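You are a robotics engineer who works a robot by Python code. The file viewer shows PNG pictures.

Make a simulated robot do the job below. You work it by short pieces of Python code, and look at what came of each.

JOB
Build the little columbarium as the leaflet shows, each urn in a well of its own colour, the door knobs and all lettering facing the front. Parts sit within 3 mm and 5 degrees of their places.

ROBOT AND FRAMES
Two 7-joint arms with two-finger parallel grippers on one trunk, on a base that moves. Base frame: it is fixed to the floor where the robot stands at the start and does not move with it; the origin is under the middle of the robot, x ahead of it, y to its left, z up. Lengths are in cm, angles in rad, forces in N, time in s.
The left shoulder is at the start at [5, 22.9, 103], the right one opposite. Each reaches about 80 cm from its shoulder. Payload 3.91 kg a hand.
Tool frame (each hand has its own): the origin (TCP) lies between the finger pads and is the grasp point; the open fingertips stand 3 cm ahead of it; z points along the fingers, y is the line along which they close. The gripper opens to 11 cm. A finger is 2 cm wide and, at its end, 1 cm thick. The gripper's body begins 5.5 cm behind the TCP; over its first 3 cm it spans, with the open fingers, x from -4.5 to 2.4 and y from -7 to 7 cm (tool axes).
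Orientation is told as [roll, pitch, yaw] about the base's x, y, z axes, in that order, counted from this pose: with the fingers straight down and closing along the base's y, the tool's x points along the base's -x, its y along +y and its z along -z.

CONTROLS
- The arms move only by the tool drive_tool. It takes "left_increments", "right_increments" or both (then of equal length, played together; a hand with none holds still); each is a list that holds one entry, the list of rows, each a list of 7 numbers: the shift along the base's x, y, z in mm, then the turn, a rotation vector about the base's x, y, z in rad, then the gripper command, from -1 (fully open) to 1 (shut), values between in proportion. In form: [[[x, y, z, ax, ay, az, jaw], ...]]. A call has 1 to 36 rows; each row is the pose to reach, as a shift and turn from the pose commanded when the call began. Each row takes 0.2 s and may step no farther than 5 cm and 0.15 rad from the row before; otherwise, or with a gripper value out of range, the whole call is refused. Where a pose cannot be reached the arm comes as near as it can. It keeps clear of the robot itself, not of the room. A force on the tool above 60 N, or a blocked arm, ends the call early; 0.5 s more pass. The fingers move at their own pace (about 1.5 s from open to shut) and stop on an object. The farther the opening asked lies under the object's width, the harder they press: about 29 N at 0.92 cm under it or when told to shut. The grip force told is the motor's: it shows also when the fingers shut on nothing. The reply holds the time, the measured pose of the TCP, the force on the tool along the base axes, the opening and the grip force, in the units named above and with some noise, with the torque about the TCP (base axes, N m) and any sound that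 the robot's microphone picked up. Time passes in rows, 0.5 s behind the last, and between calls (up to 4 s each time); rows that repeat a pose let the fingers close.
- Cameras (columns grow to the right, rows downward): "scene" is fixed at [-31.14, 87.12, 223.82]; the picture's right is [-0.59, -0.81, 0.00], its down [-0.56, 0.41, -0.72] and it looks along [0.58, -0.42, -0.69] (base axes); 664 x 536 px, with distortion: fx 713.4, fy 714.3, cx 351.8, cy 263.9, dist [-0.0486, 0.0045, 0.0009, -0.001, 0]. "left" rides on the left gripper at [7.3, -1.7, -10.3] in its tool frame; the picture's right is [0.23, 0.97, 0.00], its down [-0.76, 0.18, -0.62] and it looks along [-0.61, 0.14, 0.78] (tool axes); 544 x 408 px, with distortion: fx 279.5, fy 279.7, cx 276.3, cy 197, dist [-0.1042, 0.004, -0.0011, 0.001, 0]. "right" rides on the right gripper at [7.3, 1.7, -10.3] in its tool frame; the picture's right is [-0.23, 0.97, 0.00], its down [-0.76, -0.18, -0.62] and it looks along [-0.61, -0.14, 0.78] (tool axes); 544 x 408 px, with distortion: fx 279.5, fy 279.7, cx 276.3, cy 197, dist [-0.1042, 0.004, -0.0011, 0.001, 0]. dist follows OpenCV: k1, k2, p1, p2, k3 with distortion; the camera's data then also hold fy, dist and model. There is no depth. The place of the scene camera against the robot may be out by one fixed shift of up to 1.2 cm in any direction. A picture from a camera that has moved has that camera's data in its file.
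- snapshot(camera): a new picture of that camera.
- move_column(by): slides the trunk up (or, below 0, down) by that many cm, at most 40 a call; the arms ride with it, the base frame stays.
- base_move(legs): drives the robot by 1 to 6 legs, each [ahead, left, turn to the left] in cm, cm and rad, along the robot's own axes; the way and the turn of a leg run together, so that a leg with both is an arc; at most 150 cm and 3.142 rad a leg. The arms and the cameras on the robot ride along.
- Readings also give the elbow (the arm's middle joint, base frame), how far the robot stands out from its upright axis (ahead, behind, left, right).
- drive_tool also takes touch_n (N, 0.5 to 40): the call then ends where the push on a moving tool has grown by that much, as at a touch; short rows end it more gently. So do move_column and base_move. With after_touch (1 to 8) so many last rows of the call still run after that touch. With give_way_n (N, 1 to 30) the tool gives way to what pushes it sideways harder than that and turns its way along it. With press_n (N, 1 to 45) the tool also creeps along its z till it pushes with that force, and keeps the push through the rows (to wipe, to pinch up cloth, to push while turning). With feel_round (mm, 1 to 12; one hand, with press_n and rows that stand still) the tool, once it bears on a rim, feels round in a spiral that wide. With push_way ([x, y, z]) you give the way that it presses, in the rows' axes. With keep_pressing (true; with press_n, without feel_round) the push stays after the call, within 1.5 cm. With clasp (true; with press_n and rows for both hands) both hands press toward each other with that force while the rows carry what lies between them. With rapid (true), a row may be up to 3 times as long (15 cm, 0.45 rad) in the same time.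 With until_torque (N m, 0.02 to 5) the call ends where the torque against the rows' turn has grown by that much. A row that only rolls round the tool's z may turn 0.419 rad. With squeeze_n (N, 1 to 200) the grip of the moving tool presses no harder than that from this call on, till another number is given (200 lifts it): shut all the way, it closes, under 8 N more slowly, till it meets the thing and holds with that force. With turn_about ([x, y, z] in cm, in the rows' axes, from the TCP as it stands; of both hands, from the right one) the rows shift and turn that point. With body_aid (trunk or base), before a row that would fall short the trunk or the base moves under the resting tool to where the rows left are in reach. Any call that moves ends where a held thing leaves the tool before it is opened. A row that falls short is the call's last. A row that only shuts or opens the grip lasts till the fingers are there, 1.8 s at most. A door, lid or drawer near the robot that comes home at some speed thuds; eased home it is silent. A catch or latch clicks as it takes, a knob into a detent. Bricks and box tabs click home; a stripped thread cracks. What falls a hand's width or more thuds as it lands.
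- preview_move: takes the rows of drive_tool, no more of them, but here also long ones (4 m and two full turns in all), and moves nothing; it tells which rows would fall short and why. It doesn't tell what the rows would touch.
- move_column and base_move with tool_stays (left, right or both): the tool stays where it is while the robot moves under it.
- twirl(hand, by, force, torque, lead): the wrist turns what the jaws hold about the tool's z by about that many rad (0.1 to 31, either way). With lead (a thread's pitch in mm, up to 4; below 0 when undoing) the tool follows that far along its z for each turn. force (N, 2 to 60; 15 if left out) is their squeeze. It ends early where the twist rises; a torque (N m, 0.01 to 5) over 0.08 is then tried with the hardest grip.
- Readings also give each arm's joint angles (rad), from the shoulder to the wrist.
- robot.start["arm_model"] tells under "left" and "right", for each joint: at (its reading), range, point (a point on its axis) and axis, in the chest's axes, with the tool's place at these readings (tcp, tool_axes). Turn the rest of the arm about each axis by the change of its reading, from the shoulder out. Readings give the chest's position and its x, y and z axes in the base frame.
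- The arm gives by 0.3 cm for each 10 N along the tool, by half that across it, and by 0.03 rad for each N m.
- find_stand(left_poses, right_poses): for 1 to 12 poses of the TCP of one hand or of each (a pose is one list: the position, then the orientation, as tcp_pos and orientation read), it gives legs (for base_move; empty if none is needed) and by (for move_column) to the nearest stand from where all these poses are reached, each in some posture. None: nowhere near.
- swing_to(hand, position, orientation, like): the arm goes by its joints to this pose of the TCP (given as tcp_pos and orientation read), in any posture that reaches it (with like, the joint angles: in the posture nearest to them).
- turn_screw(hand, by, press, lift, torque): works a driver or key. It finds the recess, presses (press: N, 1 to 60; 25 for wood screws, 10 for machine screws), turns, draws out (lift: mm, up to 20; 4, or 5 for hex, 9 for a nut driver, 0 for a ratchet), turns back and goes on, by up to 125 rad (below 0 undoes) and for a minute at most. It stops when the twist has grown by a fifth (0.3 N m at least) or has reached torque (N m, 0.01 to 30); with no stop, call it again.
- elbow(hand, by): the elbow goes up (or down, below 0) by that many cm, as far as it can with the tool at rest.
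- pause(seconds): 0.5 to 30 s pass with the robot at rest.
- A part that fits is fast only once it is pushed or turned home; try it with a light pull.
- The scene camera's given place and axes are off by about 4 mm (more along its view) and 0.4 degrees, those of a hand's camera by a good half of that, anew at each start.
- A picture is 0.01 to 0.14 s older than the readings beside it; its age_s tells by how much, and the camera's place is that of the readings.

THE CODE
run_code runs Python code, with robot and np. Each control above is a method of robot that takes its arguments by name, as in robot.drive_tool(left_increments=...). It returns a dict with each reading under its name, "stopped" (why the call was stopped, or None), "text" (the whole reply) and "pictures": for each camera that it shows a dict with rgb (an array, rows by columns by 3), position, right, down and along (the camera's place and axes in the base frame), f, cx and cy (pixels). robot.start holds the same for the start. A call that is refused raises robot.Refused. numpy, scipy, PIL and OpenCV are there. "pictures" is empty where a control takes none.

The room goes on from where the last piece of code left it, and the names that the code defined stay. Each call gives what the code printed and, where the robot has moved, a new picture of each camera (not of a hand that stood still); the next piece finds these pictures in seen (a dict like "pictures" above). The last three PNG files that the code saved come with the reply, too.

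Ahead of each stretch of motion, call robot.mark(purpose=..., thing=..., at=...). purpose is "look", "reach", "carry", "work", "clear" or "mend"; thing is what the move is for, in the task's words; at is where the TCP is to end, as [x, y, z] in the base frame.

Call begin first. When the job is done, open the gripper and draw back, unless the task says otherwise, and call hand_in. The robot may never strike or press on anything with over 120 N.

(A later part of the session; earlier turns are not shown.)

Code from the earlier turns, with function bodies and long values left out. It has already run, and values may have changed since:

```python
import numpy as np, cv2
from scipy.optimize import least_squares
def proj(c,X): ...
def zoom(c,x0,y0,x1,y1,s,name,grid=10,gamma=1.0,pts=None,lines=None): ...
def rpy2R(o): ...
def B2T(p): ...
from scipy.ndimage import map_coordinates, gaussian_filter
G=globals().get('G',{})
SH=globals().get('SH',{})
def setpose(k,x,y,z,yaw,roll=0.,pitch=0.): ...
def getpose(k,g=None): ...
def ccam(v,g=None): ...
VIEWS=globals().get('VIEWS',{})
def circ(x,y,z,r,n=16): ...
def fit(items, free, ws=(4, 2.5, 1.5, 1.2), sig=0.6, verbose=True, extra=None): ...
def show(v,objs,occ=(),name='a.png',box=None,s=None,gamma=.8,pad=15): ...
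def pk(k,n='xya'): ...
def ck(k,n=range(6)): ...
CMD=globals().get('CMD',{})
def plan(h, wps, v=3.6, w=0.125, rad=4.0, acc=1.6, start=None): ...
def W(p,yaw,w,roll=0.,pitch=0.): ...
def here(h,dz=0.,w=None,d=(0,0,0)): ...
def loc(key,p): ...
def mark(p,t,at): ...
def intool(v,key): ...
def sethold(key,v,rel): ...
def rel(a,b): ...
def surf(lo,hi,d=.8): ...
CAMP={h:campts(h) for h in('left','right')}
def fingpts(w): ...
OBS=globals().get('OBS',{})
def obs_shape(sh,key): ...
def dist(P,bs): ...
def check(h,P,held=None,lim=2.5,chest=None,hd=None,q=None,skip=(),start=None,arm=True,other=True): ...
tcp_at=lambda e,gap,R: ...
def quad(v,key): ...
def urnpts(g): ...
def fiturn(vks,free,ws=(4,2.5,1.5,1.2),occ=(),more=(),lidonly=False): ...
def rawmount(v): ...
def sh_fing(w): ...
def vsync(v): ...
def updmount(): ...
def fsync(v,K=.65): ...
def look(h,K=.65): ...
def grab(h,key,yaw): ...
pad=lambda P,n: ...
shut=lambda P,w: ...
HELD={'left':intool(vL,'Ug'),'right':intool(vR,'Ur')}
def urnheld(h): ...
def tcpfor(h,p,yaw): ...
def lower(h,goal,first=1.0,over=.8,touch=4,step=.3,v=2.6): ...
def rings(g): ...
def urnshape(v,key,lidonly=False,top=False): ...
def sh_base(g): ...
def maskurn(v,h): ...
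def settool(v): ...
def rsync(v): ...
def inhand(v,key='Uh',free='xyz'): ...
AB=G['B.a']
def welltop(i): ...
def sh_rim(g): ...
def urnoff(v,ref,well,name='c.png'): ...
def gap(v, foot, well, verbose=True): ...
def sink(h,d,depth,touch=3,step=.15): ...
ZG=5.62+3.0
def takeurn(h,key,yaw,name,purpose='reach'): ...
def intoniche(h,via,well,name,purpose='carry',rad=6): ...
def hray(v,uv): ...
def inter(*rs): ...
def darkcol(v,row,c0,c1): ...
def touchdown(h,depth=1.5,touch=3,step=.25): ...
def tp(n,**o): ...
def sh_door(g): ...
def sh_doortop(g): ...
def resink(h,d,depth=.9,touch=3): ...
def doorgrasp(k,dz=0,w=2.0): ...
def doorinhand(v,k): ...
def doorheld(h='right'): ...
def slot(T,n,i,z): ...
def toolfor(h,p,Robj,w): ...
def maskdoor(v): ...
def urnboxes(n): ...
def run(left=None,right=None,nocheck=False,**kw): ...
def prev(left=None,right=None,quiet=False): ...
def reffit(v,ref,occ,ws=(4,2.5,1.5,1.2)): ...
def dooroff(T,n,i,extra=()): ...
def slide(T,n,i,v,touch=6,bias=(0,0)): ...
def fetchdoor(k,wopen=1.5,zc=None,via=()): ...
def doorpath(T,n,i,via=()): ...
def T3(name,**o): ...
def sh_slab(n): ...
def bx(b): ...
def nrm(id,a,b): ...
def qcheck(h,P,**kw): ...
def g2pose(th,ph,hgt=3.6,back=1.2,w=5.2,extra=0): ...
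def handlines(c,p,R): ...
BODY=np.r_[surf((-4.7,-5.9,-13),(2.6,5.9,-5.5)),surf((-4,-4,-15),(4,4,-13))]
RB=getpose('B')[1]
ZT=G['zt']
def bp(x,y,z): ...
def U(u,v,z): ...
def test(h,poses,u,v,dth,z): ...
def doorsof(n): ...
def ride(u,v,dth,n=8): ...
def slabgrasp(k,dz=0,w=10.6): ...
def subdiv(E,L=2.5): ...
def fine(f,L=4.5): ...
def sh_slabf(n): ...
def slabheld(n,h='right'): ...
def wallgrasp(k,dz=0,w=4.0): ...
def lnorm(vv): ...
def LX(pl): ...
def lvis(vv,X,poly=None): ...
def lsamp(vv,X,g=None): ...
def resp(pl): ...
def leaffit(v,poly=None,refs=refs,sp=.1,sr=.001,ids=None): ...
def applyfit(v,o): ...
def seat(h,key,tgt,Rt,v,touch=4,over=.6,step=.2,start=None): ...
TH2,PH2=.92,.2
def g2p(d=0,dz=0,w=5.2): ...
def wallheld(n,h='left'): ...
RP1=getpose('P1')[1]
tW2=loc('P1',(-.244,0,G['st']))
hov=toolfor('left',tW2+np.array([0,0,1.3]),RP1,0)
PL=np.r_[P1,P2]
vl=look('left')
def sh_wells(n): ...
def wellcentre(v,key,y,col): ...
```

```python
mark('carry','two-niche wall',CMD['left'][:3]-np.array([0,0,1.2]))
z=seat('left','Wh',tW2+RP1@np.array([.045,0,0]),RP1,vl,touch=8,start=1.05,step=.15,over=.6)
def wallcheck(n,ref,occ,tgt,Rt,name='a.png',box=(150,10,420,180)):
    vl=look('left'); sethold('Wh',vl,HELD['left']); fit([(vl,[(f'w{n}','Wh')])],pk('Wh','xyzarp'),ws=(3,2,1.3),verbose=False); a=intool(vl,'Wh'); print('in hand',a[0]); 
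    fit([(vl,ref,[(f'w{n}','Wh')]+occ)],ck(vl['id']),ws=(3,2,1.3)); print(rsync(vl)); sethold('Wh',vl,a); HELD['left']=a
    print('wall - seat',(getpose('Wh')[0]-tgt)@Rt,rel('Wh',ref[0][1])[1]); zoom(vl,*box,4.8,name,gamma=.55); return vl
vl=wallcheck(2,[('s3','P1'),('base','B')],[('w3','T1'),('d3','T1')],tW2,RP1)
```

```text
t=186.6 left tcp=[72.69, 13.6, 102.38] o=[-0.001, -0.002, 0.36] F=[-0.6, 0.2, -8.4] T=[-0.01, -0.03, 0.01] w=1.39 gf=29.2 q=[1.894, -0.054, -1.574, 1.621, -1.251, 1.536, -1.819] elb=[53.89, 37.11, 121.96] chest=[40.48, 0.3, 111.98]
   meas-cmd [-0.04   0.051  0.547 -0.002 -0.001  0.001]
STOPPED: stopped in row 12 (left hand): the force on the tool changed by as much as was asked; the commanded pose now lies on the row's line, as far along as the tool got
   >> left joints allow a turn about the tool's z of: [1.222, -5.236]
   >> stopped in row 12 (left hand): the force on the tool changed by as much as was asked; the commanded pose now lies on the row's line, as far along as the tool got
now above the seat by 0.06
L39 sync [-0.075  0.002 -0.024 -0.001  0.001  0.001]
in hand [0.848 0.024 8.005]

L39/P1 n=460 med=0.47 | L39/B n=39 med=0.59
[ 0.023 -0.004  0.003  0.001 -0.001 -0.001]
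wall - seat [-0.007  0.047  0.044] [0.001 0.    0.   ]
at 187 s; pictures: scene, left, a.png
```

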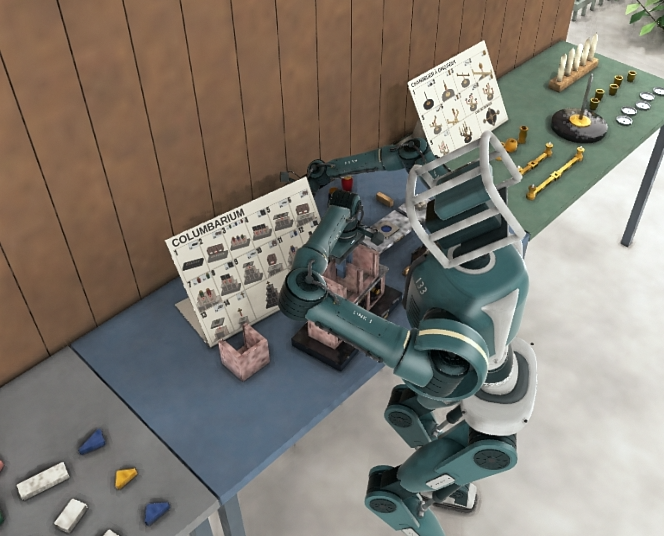

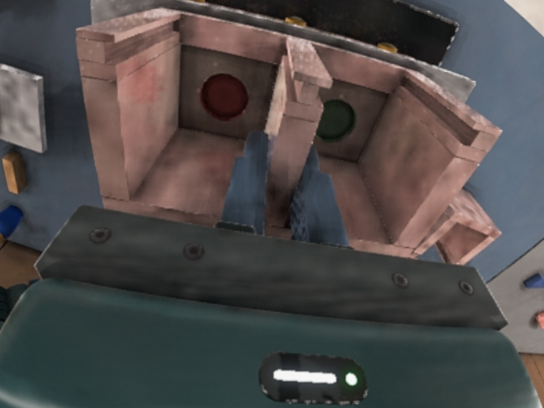

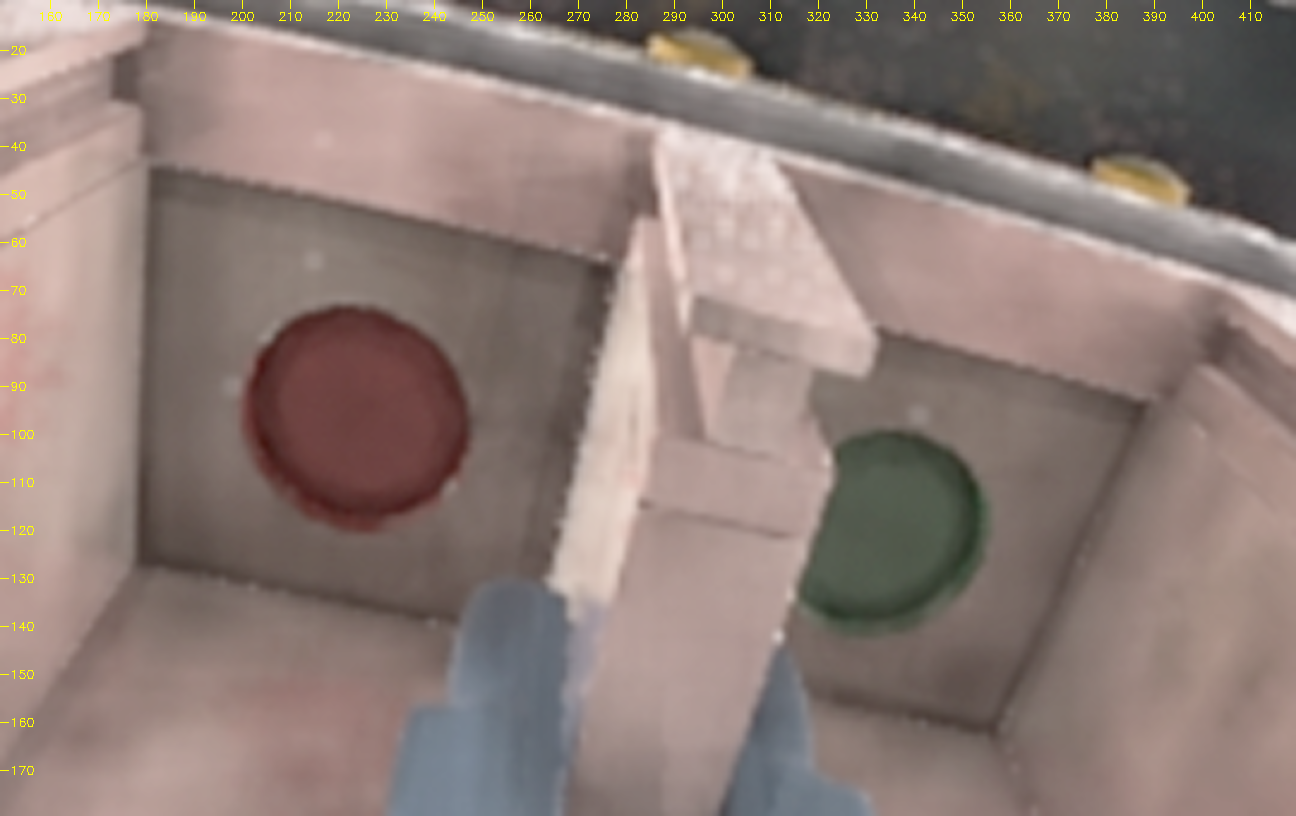

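```python
setpose('T2',*getpose('Wh')[0],G['Wh.a']); OBS['T2']=obs_shape('w2','T2')
def w1grasp(dz=0,w=10.4): return W(loc('W1',(.63,0,G['wh']-.5+dz)),G['W1.a']-np.pi,w)
o=here('left',w=3.0); up=o.copy(); up[2]+=7.5; wt=w1grasp(13,10.4); via=W(U(19,22,up[2]),.25,7)
PL=np.r_[[o],plan('left',[up,via,wt],start=o,rad=3,v=3.2)]; check('left',PL[1:],start=o,lim=4)
g=g2p(); PA=plan('right',[g2p(5,.3),g],v=1.3); check('right',PA,lim=3,skip=('green2',)); print(qcheck('right',PA,lim=1.5)[0])
n=max(len(PL),len(PA)+1); PR=pad(np.r_[[here('right')],PA],n)
print(len(PL),len(PA),prev(left=pad(PL,n),right=PR,quiet=True)['text'][:200])
```

```text
left 14 rows; near: {('finger', 'T2'): (0.77, 0)} ik err 0.0 q end [ 1.79   0.37  -1.592  1.3   -1.389  1.68  -2.744]
right 11 rows; near: {('finger', 'table'): (1.72, 10), ('finger', 'leaf'): (2.64, 7), ('body', 'wall'): (1.79, 10), ('body', 'strut'): (1.43, 10), ('camera', 'wall'): (2.83, 10), ('finger', 'wall'): (2.9, 10)} ik err 0.0 q end [ 1.463  0.732 -1.934  0.864 -0.338  0.694 -1.386]
right 11 rows; near: {('finger', 'green2'): (0.5, 7), ('body', 'strut'): (1.43, 10)} ik err 0.0 q end [ 1.463  0.732 -1.934  0.864 -0.338  0.694 -1.386]
15 11 every row is in reach
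at 187 s; pictures: scene
```

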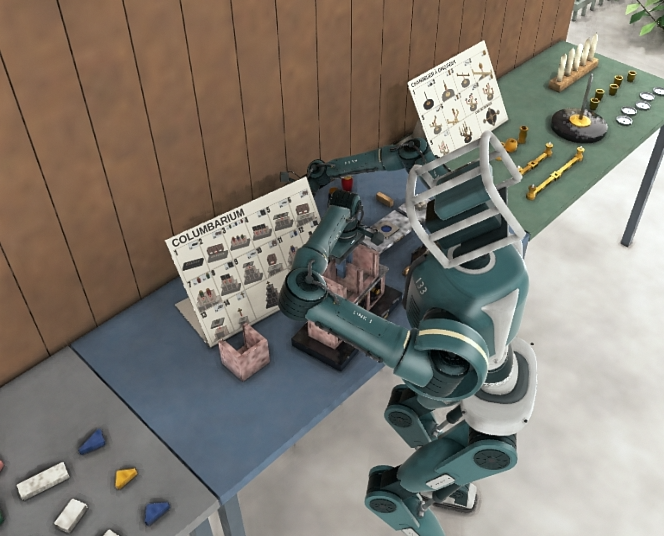

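```python
PA=plan('right',[g2p(5,.3,5.4),g2p(0,0,5.4)],v=1.0); n=max(len(PL),len(PA)+1); PR=pad(np.r_[[here('right')],PA],n)
mark('reach','green urn',g); run(left=pad(PL,n),right=PR)
v=look('right'); show(v,[urnshape(v,'Ug2')],name='a.png',box=(130,30,420,270),s=4)
```

```text
t=190.4 left tcp=[74.72, 41.93, 102.93] o=[0.004, -0.005, 0.17] F=[-0.6, -0.1, -0.5] T=[-0.02, 0.0, 0.02] w=10.65 gf=0.1 q=[1.777, 0.375, -1.574, 1.311, -1.41, 1.686, -2.733] elb=[45.48, 47.14, 118.05] chest=[40.44, 0.29, 112.02]
   meas-cmd [-0.022 -0.057 -0.075  0.005 -0.004  0.002]
t=190.4 right tcp=[110.94, 21.15, 86.32] o=[0.004, 0.92, -1.586] F=[0.5, 0.7, -0.3] T=[-0.03, 0.0, 0.02] w=5.35 gf=0.0 q=[1.447, 0.728, -1.908, 0.853, -0.361, 0.7, -1.381] elb=[89.92, -12.7, 108.33] chest=[40.44, 0.29, 112.02]
   meas-cmd [-0.104 -0.032 -0.09  -0.    -0.002 -0.001]
   >> left joints allow a turn about the tool's z of: [0.175, -6.109]
   >> right joints allow a turn about the tool's z of: [4.712, -1.745]
R32 sync [-0.021 -0.034  0.058  0.004 -0.     0.002]
at 190 s; pictures: scene, right, left, a.png
```

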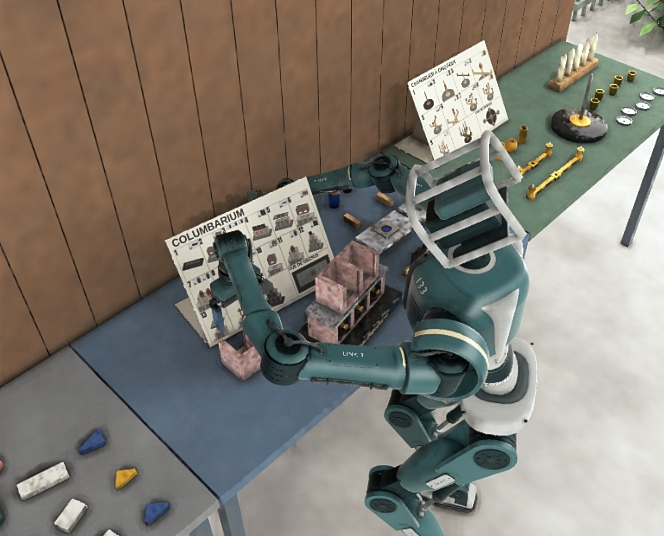

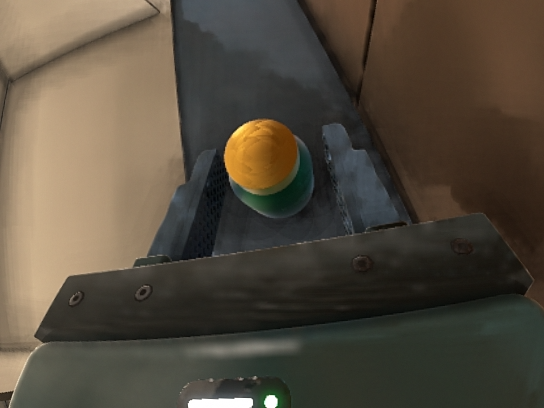

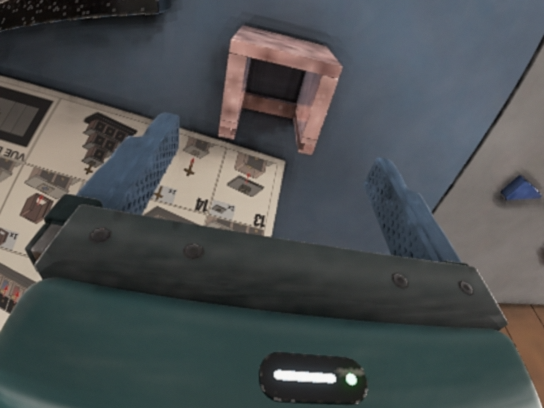

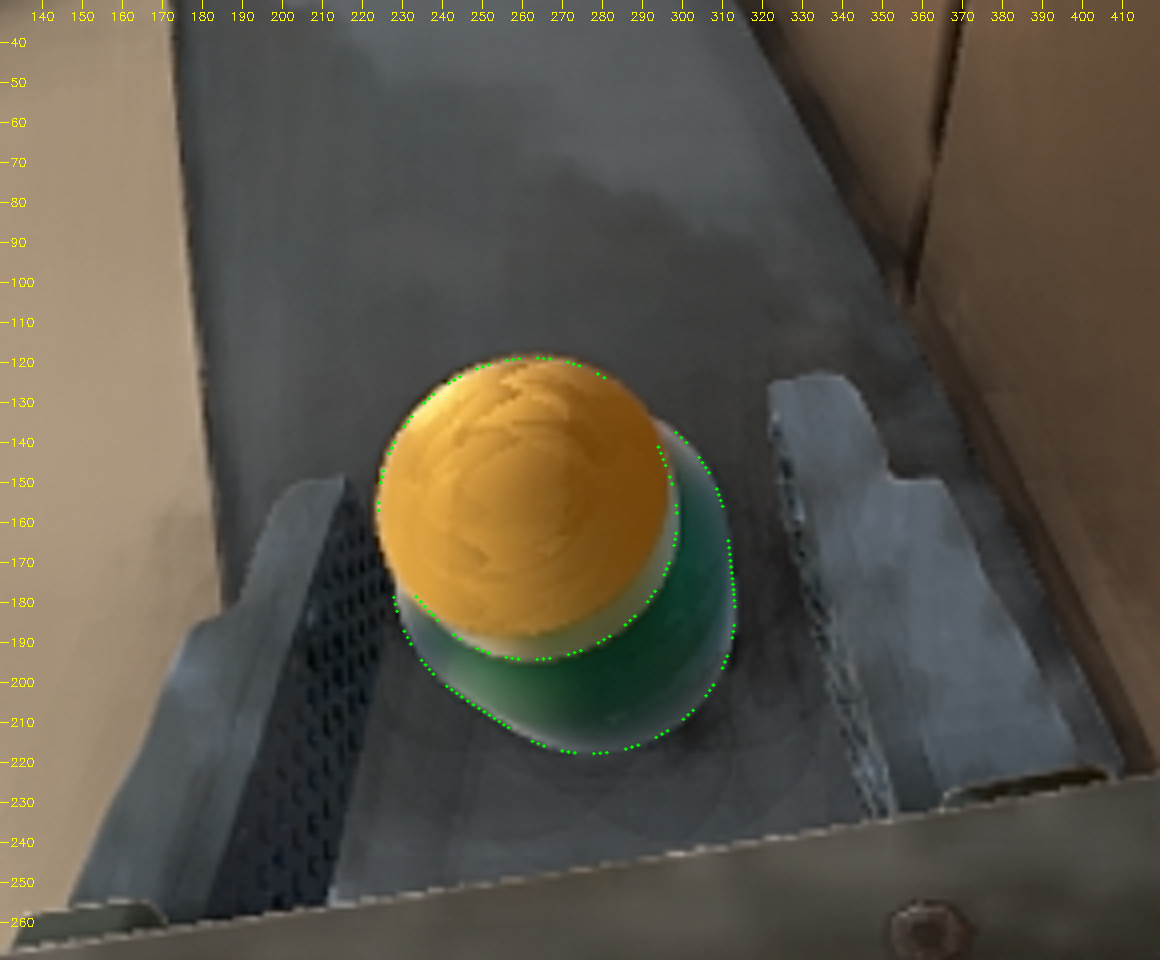

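```python
mark('reach','green urn',CMD['right']); run(right=[here('right',w=1.5)],squeeze_n=24)
v=look('right'); setpose('Uh',*getpose('Ug2')[0],0); fiturn([(v,'Uh')],pk('Uh','xy')); HELD['right']=intool(v,'Uh'); print(HELD['right'][0],getpose('Uh')[0]-getpose('Ug2')[0])
OBS.pop('green2')
HANDP=lambda w:np.r_[fingpts(w),BODY,CAMP['right']]
def clr(p,skip=('table',)):
    X=HANDP(p[6])@rpy2R(p[3:6]).T+p[:3]; d={k:dist(X,b) for k,b in OBS.items() if k not in skip}; d={k:float(np.min(x)) for k,x in d.items()}; k=min(d,key=d.get); return d[k],k
def sidepose(u,v0,yaw,w=5.2,back=1.0):
    R=rpy2R([0,TH2,yaw]); return W(U(u,v0,ZT+3.8)-R[:,2]*back,yaw,w,0,TH2)
res_=[]
for u in(40,42,44,46,48,52):
  for v0 in(-12,-14,-16,-18,-20):
    best=max((clr(sidepose(u,v0,y)),y) for y in(-1.3,-1.5,-1.7,-1.9,-2.1)); b2=max((clr(W(U(u,v0,ZT+8.62),y,4.2)),y) for y in(-1.5,-1.0,-.5,0))
    res_.append((min(best[0][0],b2[0][0]),u,v0,best,b2))
for r_ in sorted(res_,reverse=True)[:8]: print(r_)
```

```text
t=191.8 right tcp=[110.96, 21.15, 86.32] o=[0.004, 0.922, -1.586] F=[-0.2, -0.1, 0.2] T=[0.0, 0.0, -0.01] w=3.74 gf=21.6 q=[1.447, 0.728, -1.908, 0.852, -0.361, 0.7, -1.381] elb=[89.92, -12.7, 108.33] chest=[40.44, 0.29, 112.02]
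   meas-cmd [-0.063  0.002 -0.148  0.002  0.     0.   ]
   >> right joints allow a turn about the tool's z of: [4.712, -1.745]
R33 sync [ 0.003 -0.007  0.025 -0.     0.001 -0.   ]
Uh.x=111.033(0.011) Uh.y=21.963(0.009)
R33/Uh n=111 med=0.30
[-3.077 -0.019  3.371] [-0.024 -0.014  0.   ]
(2.0641322761816956, 52, -12, ((2.0641322761816956, 'blueR'), -2.1), ((3.4459827554531692, 'wall'), -1.5))
(1.8893526809396248, 48, -14, ((1.8893526809396248, 'blueR'), -1.9), ((2.4546702470814195, 'leaf'), -1.5))
(1.8334931715781952, 48, -12, ((1.8334931715781952, 'leaf'), -1.3), ((1.844538248648742, 'leaf'), -1.5))
(1.1251753558336872, 48, -16, ((1.1251753558336872, 'battens'), -2.1), ((3.457806007552805, 'leaf'), -1.5))
(1.1073768048342036, 44, -16, ((1.1073768048342036, 'battens'), -1.7), ((2.3641225528158305, 'leaf'), -1.5))
(1.099214231284988, 40, -20, ((1.099214231284988, 'battens'), -1.3), ((3.317479795410302, 'battens'), 0))
(1.0985034040115864, 48, -18, ((1.0985034040115864, 'battens'), -2.1), ((4.955896176088287, 'leaf'), -1.5))
(1.0985034040115864, 46, -16, ((1.0985034040115864, 'battens'), -1.9), ((2.4298670116921253, 'leaf'), -1.5))
at 192 s; pictures: scene, right
```

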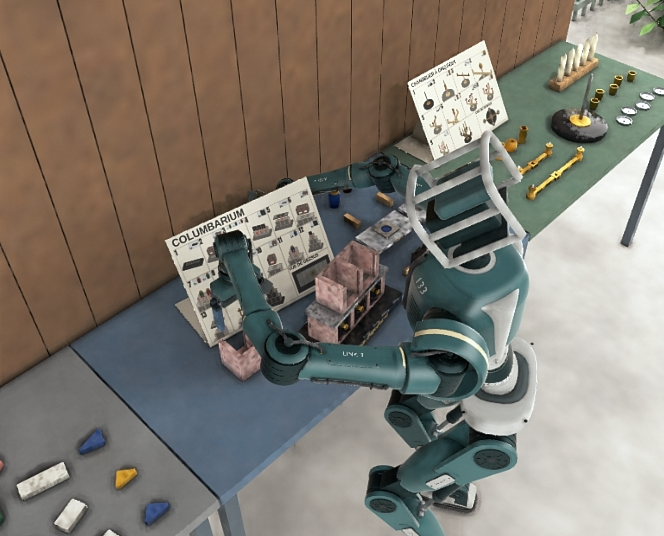

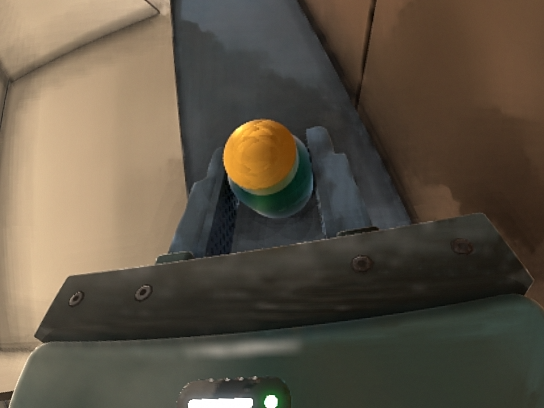

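```python
def urnpts_held(h='right'):
    X=surf((-1.6,-1.6,0),(1.6,1.6,6.6),.6); return X@HELD[h][1].T+HELD[h][0]
def outpath(u,v0,yaw):
    R=rpy2R([0,TH2,yaw]); dn=W(U(u,v0,ZT)-R@HELD['right'][0],yaw,1.5,0,TH2)
    a=here('right',dz=1.2); b=g2p(9,2.2,1.5); c=dn.copy(); c[2]+=2.2; d=dn.copy(); d[2]+=.5
    return np.r_[plan('right',[a,b,c],rad=2.5,v=2.4),[d]],dn
def regrip(dn,foot,yaw2,w=5.2):
    o=dn.copy(); o[6]=w; R=rpy2R(dn[3:6]); a=o.copy(); a[:3]+=-R[:,2]*2+np.array([0,0,2.0]); a[4]-=.2
    b=W(foot+np.array([0,0,ZG+2.5]),yaw2,4.4); m=(a+b)/2; m[2]+=1.0
    return o,plan('right',[m,b],start=o,rad=3)
for u,v0,yaw in((47,-16,-2.05),(48,-15,-2.0),(49,-15,-2.1)):
    P,dn=outpath(u,v0,yaw); print(u,v0,yaw); check('right',np.r_[P,[dn]],held=urnpts_held(),lim=3)
    o,P2=regrip(dn,U(u,v0,ZT),-1.6); check('right',np.r_[P2,[W(U(u,v0,ZT+ZG),-1.6,4)]],start=o,lim=4,q=np.array([1.6,1.2,-2.0,1.5,-.4,.5,-1.]))
```

```text
47 -16 -2.05
right 14 rows; near: {('finger', 'table'): (1.81, 13), ('body', 'wall'): (1.84, 0), ('body', 'strut'): (1.42, 0), ('camera', 'wall'): (2.89, 0), ('held', 'table'): (-0.08, 13), ('held', 'leaf'): (2.09, 8), ('body', 'blueR'): (2.64, 9), ('body', 'battens'): (1.19, 13)} ik err 0.0 q end [ 1.818  1.482 -2.293  1.708 -1.02   0.22  -0.68 ]
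right 11 rows; near: {('finger', 'table'): (1.91, 0), ('finger', 'leaf'): (3.51, 0), ('body', 'blueR'): (2.61, 1), ('body', 'slab2'): (3.42, 0), ('body', 'battens'): (1.4, 0), ('body', 'leaf'): (2.03, 9), ('forearm', 'leaf'): (3.2, 10)} ik err 0.0 q end [ 1.88   1.037 -2.123  1.35  -1.351  1.333 -0.591]
48 -15 -2.0
right 13 rows; near: {('finger', 'table'): (1.81, 12), ('body', 'wall'): (1.84, 0), ('body', 'strut'): (1.42, 0), ('camera', 'wall'): (2.9, 0), ('held', 'table'): (-0.08, 12), ('held', 'leaf'): (2.29, 8), ('body', 'blueR'): (2.22, 9), ('body', 'battens'): (1.86, 12)} ik err 0.0 q end [ 1.744  1.429 -2.221  1.64  -0.794  0.258 -0.909]
right 11 rows; near: {('finger', 'table'): (1.91, 0), ('finger', 'leaf'): (2.69, 0), ('body', 'blueR'): (1.92, 1), ('body', 'battens'): (2.03, 0), ('body', 'leaf'): (2.08, 9), ('forearm', 'leaf'): (3.02, 10)} ik err 0.0 q end [ 1.939  0.956 -2.256  1.285 -1.25   1.276 -0.625]
49 -15 -2.1
right 13 rows; near: {('finger', 'table'): (1.81, 12), ('body', 'wall'): (1.84, 0), ('body', 'strut'): (1.42, 0), ('camera', 'wall'): (2.89, 0), ('held', 'table'): (-0.08, 12), ('held', 'leaf'): (2.63, 7), ('body', 'blueR'): (2.29, 10), ('body', 'battens'): (1.94, 12)} ik err 0.0 q end [ 1.932  1.384 -2.45   1.659 -1.002  0.146 -0.597]
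right 12 rows; near: {('finger', 'table'): (1.9, 0), ('finger', 'leaf'): (2.4, 0), ('body', 'blueR'): (1.87, 2), ('body', 'battens'): (2.12, 0), ('body', 'leaf'): (2.58, 10), ('forearm', 'leaf'): (3.67, 11)} ik err 0.0 q end [ 2.059  0.833 -2.552  1.224 -1.018  1.157 -0.723]
at 192 s; pictures: none, as the robot has not moved
```

```python
P,dn=outpath(48.7,-15,-2.02); check('right',np.r_[P,[dn]],held=urnpts_held(),lim=3)
mark('carry','green urn',dn); run(right=P)
r=touchdown('right',depth=1.2,touch=3,step=.15)
v=look('right'); a=inhand(v); print('in hand',a[0],HELD['right'][0]); sethold('Uh',v,HELD['right']); print(B2T(getpose('Uh')[0]),G['Uh.r'],G['Uh.p'])
show(v,[urnshape(v,'Uh')],name='a.png',box=(130,30,420,270),s=4)
```

```text
right 13 rows; near: {('finger', 'table'): (1.81, 12), ('body', 'wall'): (1.84, 0), ('body', 'strut'): (1.42, 0), ('camera', 'wall'): (2.89, 0), ('held', 'table'): (-0.08, 12), ('held', 'leaf'): (2.57, 7), ('body', 'blueR'): (1.86, 12), ('body', 'battens'): (2.02, 12)} ik err 0.0 q end [ 1.756  1.411 -2.238  1.622 -0.79   0.244 -0.891]
t=194.7 right tcp=[108.37, 0.49, 86.66] o=[-0.003, 0.919, -2.021] F=[-0.4, 0.0, -1.2] T=[0.05, 0.04, -0.01] w=3.71 gf=21.2 q=[1.677, 1.421, -2.136, 1.618, -0.843, 0.267, -0.85] elb=[83.84, -32.84, 111.66] chest=[40.44, 0.3, 111.98]
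   meas-cmd [-0.009 -0.178 -0.334 -0.     0.002  0.001]
   >> right joints allow a turn about the tool's z of: [4.189, -2.269]
t=196.4 right tcp=[108.5, 0.59, 86.36] o=[-0.003, 0.921, -2.019] F=[0.7, -1.3, 0.0] T=[-0.01, -0.02, 0.02] w=3.71 gf=21.3 q=[1.653, 1.415, -2.124, 1.613, -0.817, 0.258, -0.88] elb=[83.71, -32.74, 111.32] chest=[40.44, 0.3, 111.97]
   meas-cmd [ 0.121 -0.078  0.566  0.002  0.001  0.003]
STOPPED: stopped in row 6 (right hand): the force on the tool changed by as much as was asked; the commanded pose now lies on the row's line, as far along as the tool got
   >> right joints allow a turn about the tool's z of: [4.189, -2.269]
   >> stopped in row 6 (right hand): the force on the tool changed by as much as was asked; the commanded pose now lies on the row's line, as far along as the tool got
down 0.3
R34 sync [ 0.066 -0.075 -0.117 -0.004  0.001 -0.   ]
in hand [-3.028 -0.009  3.303] [-3.077 -0.019  3.371]
[ 48.739 -15.075  82.088] -0.0004039127895632266 0.004944417554725078
at 196 s; pictures: scene, right, a.png
```

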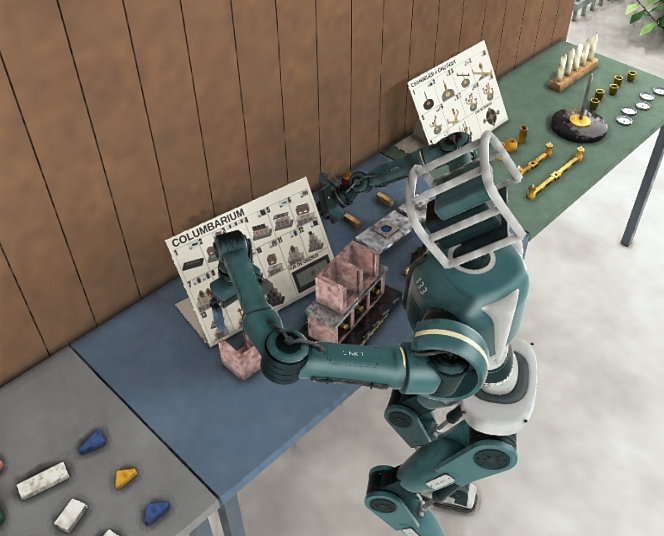

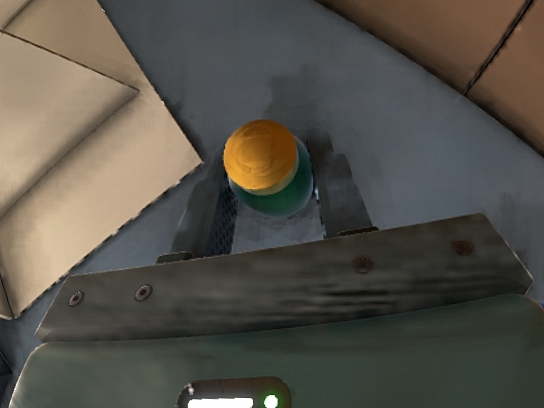

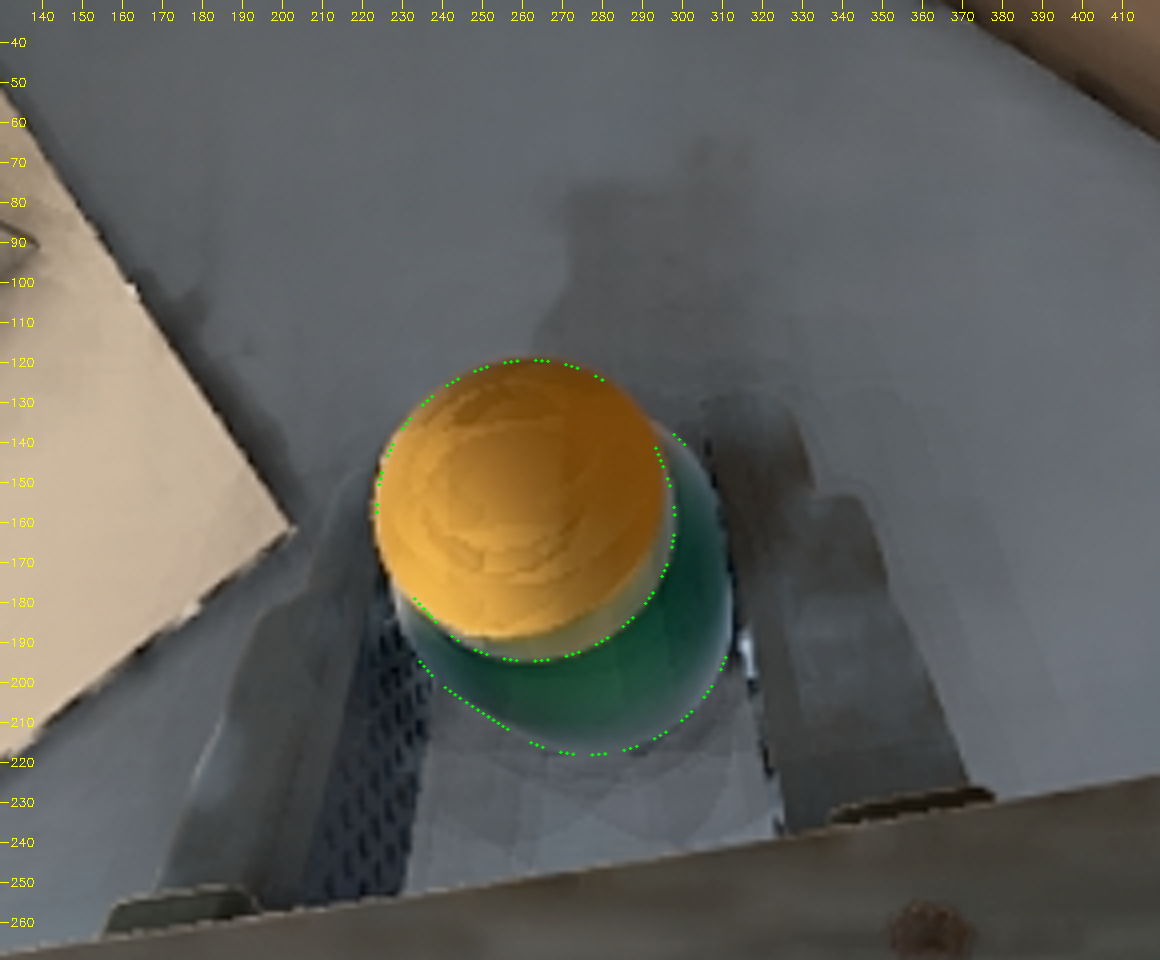

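```python
setpose('Ug2',*getpose('Uh')[0][:2],0,0); foot=getpose('Ug2')[0]
o=here('right',w=5.5); YG=-1.65
b=W(foot+np.array([0,0,ZG+1.0]),YG,4.6); m=(o+b)/2; m[2]+=.8; m[6]=5.5
P=np.r_[[o],plan('right',[m,b],start=o,rad=3)]
OBS['green2']=[(foot,np.eye(3),np.array([-1.35,-1.35,0]),np.array([1.35,1.35,6.7]))]
check('right',P[1:],start=o,lim=3.2); OBS.pop('green2')
mark('reach','green urn',b); run(right=P)
v=look('right'); fiturn([(v,'Ug2')],pk('Ug2','xy')); print(getpose('Ug2')[0]-foot); show(v,[urnshape(v,'Ug2')],name='a.png',box=(130,30,420,270),s=4)
```

```text
right 10 rows; near: {('finger', 'table'): (1.95, 0), ('finger', 'leaf'): (2.58, 0), ('finger', 'green2'): (0.86, 9), ('body', 'blueR'): (1.38, 1), ('body', 'battens'): (2.21, 0), ('body', 'leaf'): (3.06, 9)} ik err 0.0 q end [ 1.967  0.931 -2.29   1.244 -1.21   1.286 -0.608]
t=199.5 right tcp=[108.77, 1.41, 91.42] o=[0.003, -0.004, -1.651] F=[-0.3, 0.1, -1.2] T=[0.03, -0.05, 0.03] w=4.71 gf=0.1 q=[1.904, 0.949, -2.175, 1.236, -1.278, 1.332, -0.593] elb=[89.13, -20.3, 116.88] chest=[40.43, 0.24, 111.73]
   meas-cmd [ 0.002  0.064 -0.204 -0.004 -0.003 -0.001]
   >> right joints allow a turn about the tool's z of: [3.665, -2.443]
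R35 sync [ 0.077  0.109 -0.055  0.002 -0.004  0.   ]
Ug2.x=108.808(0.017) Ug2.y=1.199(0.019)
R35/Ug2 n=89 med=0.46
[ 0.04  -0.148  0.   ]
at 200 s; pictures: scene, right, a.png
```

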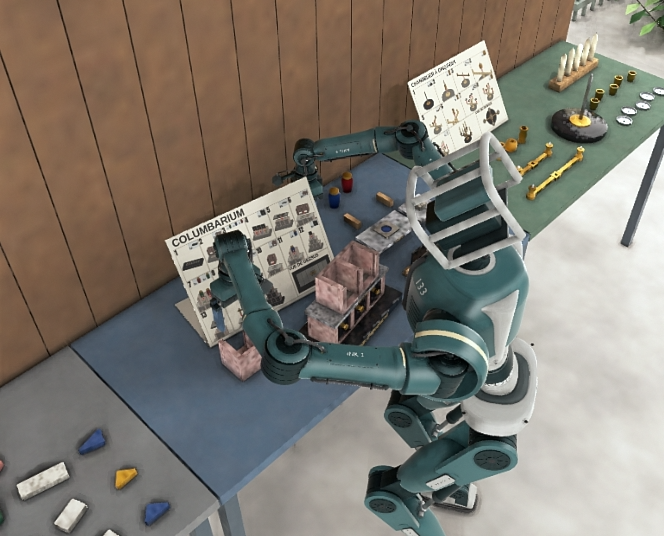

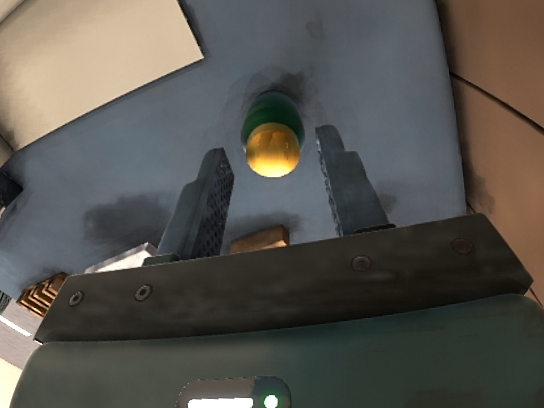

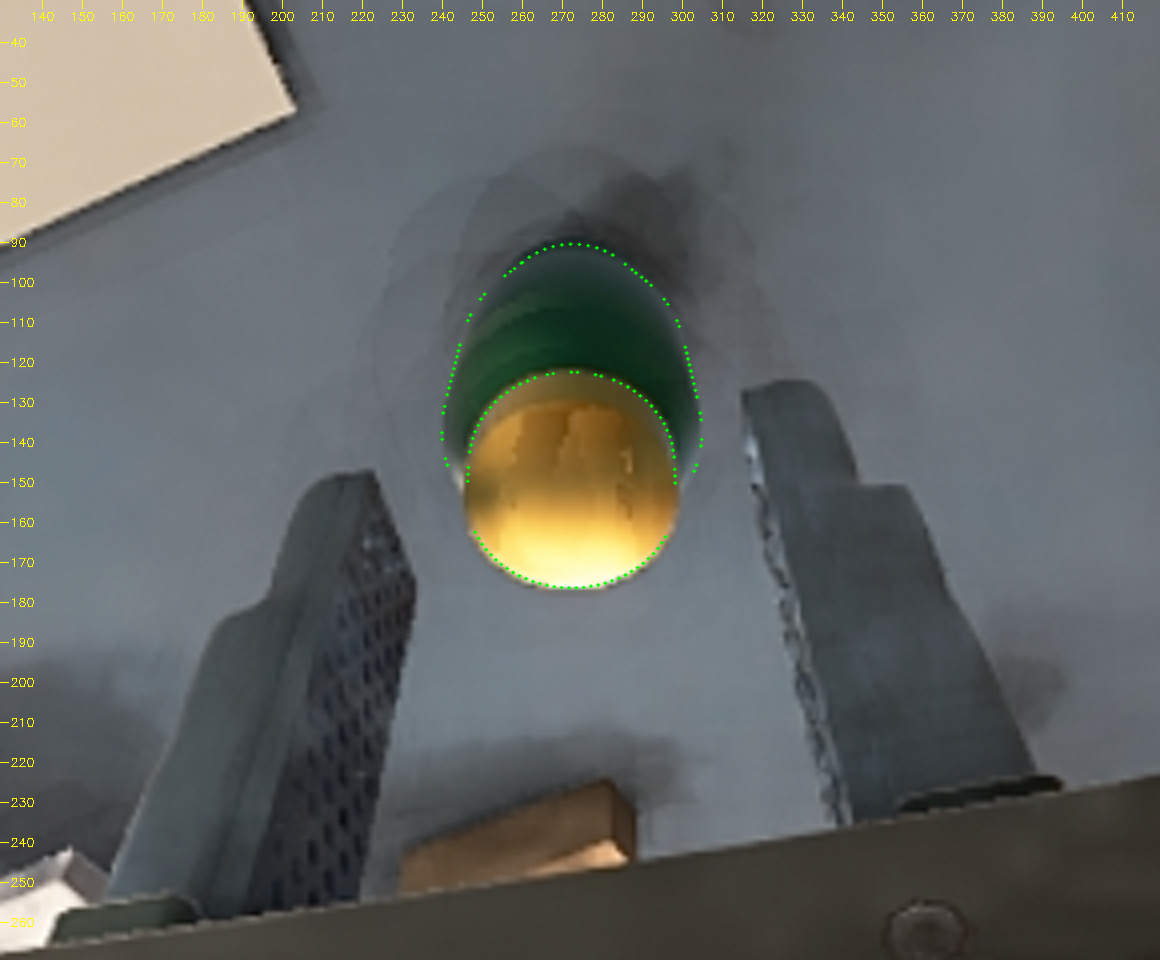

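```python
v=takeurn('right','Ug2',YG,'green urn')
G['st']=.97
def well2(i): return loc('P1',(.02,(i-.5)*G['pitch'],G['st']+G['sph']))
wl=well2(1)
via=[here('right',dz=3),W(U(46,-19,101),-1.45,1.5),W(U(32,-15,111),-.7,1.5)]
P=intoniche('right',via,wl,'green urn',rad=5)
def urnpts_held(h='right'):
    X=np.array([(r*np.cos(a),r*np.sin(a),z) for z,r in((0,1.37),(1.2,1.65),(2.1,1.88),(3.4,1.9),(4.6,1.9),(5.5,1.45)) for a in np.arange(0,6.28,.3)]); return X@HELD[h][1].T+HELD[h][0]
check('right',P,held=urnpts_held(),lim=3.5); print(len(P),prev(right=P,quiet=True)['text'][:200])
```

```text
t=201.2 right tcp=[108.72, 1.1, 90.53] o=[-0.007, 0.003, -1.647] F=[-0.9, -1.1, 0.1] T=[-0.01, 0.06, -0.01] w=2.78 gf=22.6 q=[1.887, 0.962, -2.175, 1.241, -1.276, 1.314, -0.602] elb=[89.11, -20.5, 116.7] chest=[40.42, 0.24, 111.74]
   meas-cmd [-0.088 -0.099 -0.094  0.004  0.007  0.003]
   >> right joints allow a turn about the tool's z of: [3.665, -2.443]
R36 sync [-0.045  0.024  0.042 -0.007  0.003  0.002]
in hand [0.102 0.015 8.494] [ 0.011 -0.021  8.663]
right 26 rows; near: {('body', 'leaf'): (2.57, 1), ('held', 'table'): (0.36, 0), ('camera', 'leaf'): (1.9, 4), ('held', 'T2'): (0.85, 25), ('finger', 'T2'): (1.22, 25), ('held', 'P1'): (0.43, 25), ('held', 'w3'): (1.87, 25)} ik err 0.0 q end [ 2.158  0.517 -1.801  2.063 -1.086  1.41  -1.347]
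26 every row is in reach
at 201 s; pictures: scene, right
```

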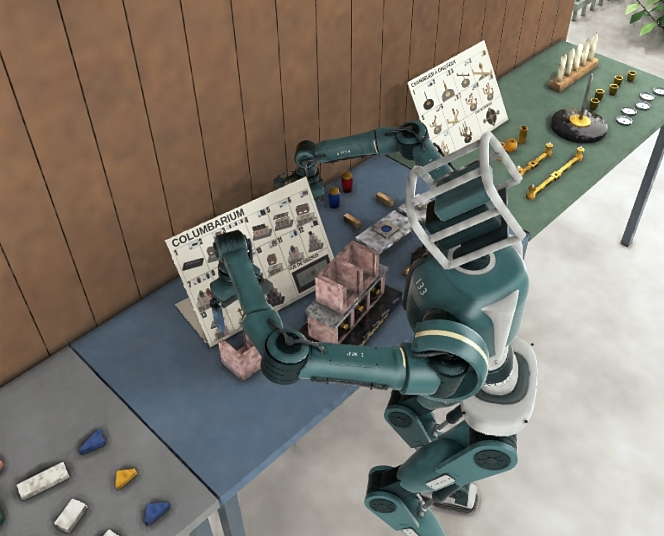

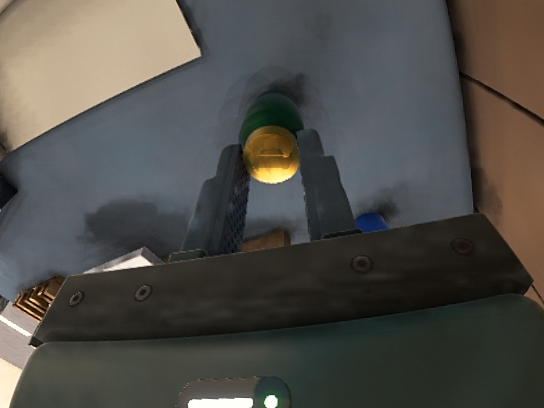

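```python
via=[W(U(49.3,-16.2,94),YG,1.5),W(U(49,-19,103),-1.6,1.5),W(U(32,-14,112),-.7,1.5)]
P=intoniche('right',via,wl,'green urn',rad=5); check('right',P,held=urnpts_held(),lim=3.5)
mark('carry','green urn',P[-1]); run(right=P)
v=look('right'); REF2=[('w2','T2'),('s3','P1')]
d=urnoff(v,REF2,wl); gp=gap(v,getpose('Uh')[0],wl)
show(v,REF2,name='a.png',box=(60,0,480,250),s=3)
```

```text
right 27 rows; near: {('held', 'table'): (0.35, 0), ('body', 'leaf'): (3.21, 1), ('held', 'T2'): (0.85, 26), ('finger', 'T2'): (1.22, 26), ('held', 'P1'): (0.43, 26), ('held', 'w3'): (1.87, 26)} ik err 0.0 q end [ 2.157  0.517 -1.801  2.063 -1.086  1.41  -1.346]
t=206.9 right tcp=[70.83, 16.78, 103.82] o=[0.008, 0.001, 0.358] F=[-0.7, 0.2, -1.4] T=[0.0, 0.01, 0.03] w=2.78 gf=22.9 q=[2.143, 0.522, -1.799, 2.077, -1.103, 1.4, -1.335] elb=[86.09, -9.14, 126.68] chest=[40.45, 0.29, 112.03]
   meas-cmd [-0.073 -0.048 -0.115  0.007  0.004 -0.001]
   >> right joints allow a turn about the tool's z of: [5.061, -1.745]
R37 sync [-0.153 -0.059 -0.008  0.008  0.001 -0.001]
in hand now [0.085 0.031 8.528] was [ 0.056 -0.003  8.578]
foot - well [-0.228 -0.007  0.304]
8 rays; rim [-0.164  0.078] foot [-0.277  0.085] foot-rim [-0.113  0.007]
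at 207 s; pictures: scene, right, c.png, a.png
```

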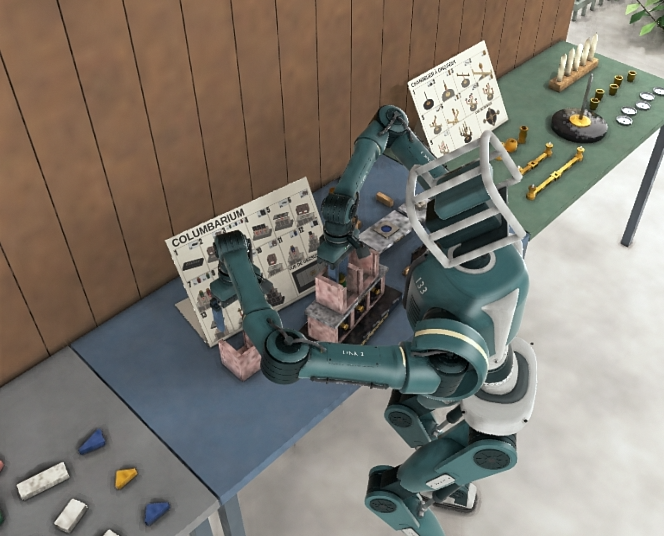

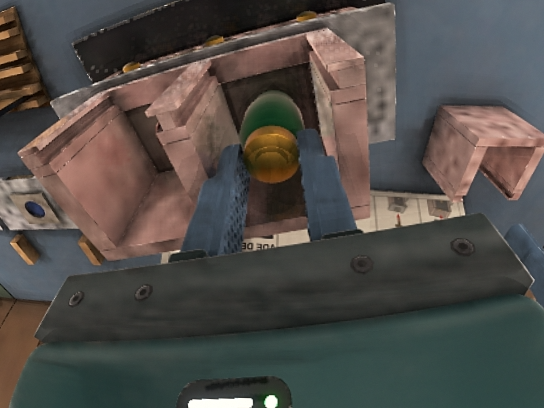

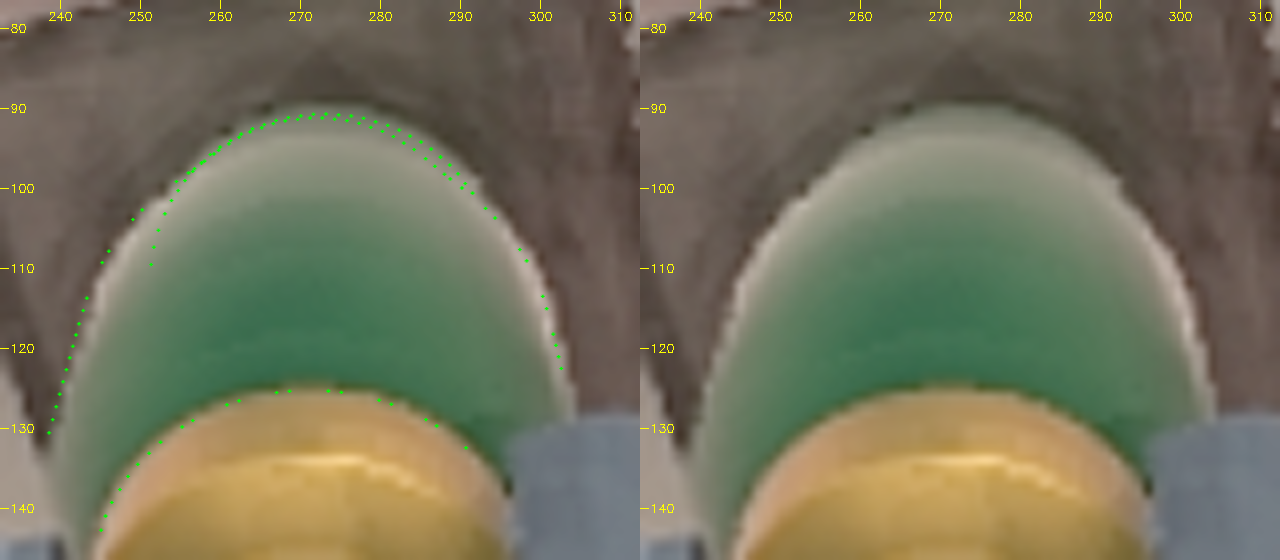

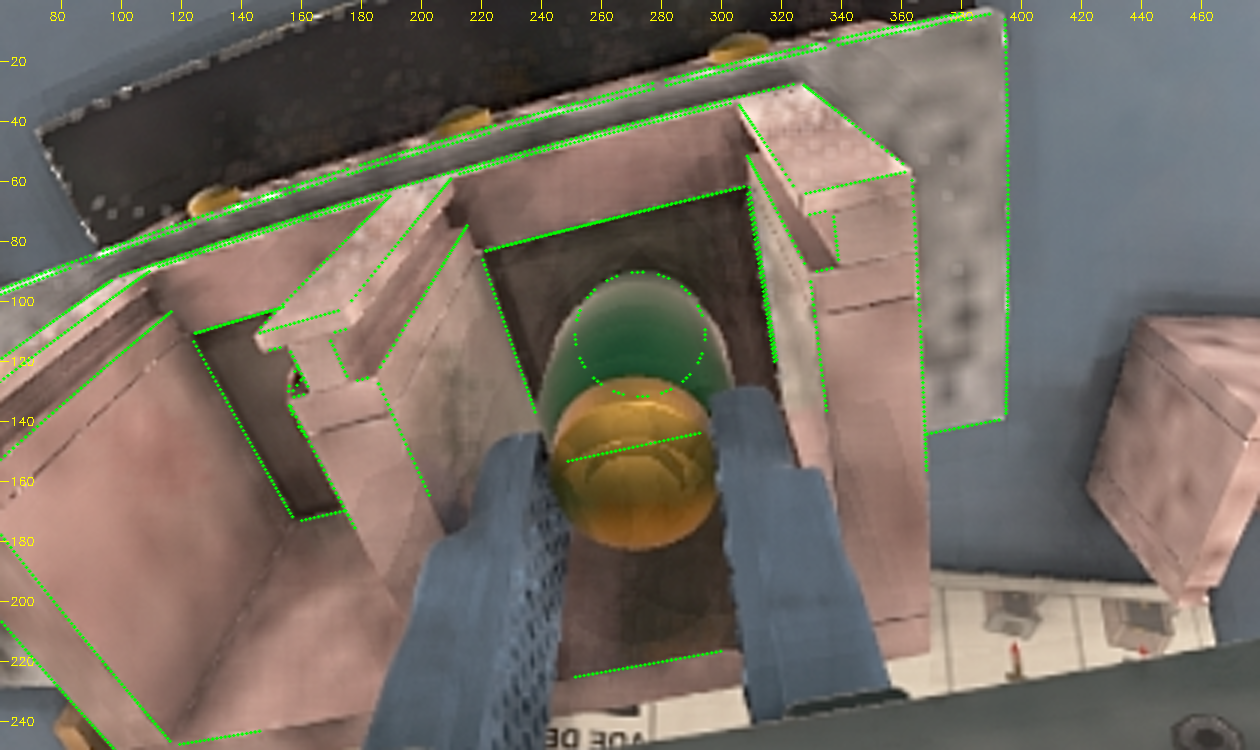

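```python
mark('carry','green urn',CMD['right'][:3]+np.array([0,0,-.7]))
sh=RB@np.array([.24,0,0]); tgt=here('right',dz=-.08,d=sh); tgt[3:6]=[0,0,AB]
# keep the foot where intended while squaring the hand
tgt[:3]+=rpy2R(CMD['right'][3:6])@HELD['right'][0]-rpy2R(tgt[3:6])@HELD['right'][0]
run(right=[tgt])
v=look('right'); d=urnoff(v,REF2,wl); gp=gap(v,getpose('Uh')[0],wl)
```

```text
t=207.5 right tcp=[70.93, 16.91, 103.54] o=[-0.002, -0.004, 0.354] F=[-0.2, -0.5, -2.0] T=[0.04, -0.01, 0.0] w=2.78 gf=22.5 q=[2.142, 0.515, -1.805, 2.07, -1.108, 1.403, -1.337] elb=[85.92, -9.04, 126.77] chest=[40.43, 0.3, 112.03]
   meas-cmd [ 0.013  0.084 -0.219 -0.    -0.004 -0.005]
   >> right joints allow a turn about the tool's z of: [5.061, -1.745]
R38 sync [-0.085  0.011 -0.089 -0.002 -0.004 -0.004]
in hand now [0.09  0.032 8.518] was [ 0.056 -0.003  8.578]
foot - well [-0.008 -0.008  0.133]
15 rays; rim [-0.03   0.002] foot [-0.09   0.054] foot-rim [-0.06   0.053]
at 207 s; pictures: scene, c.png
```

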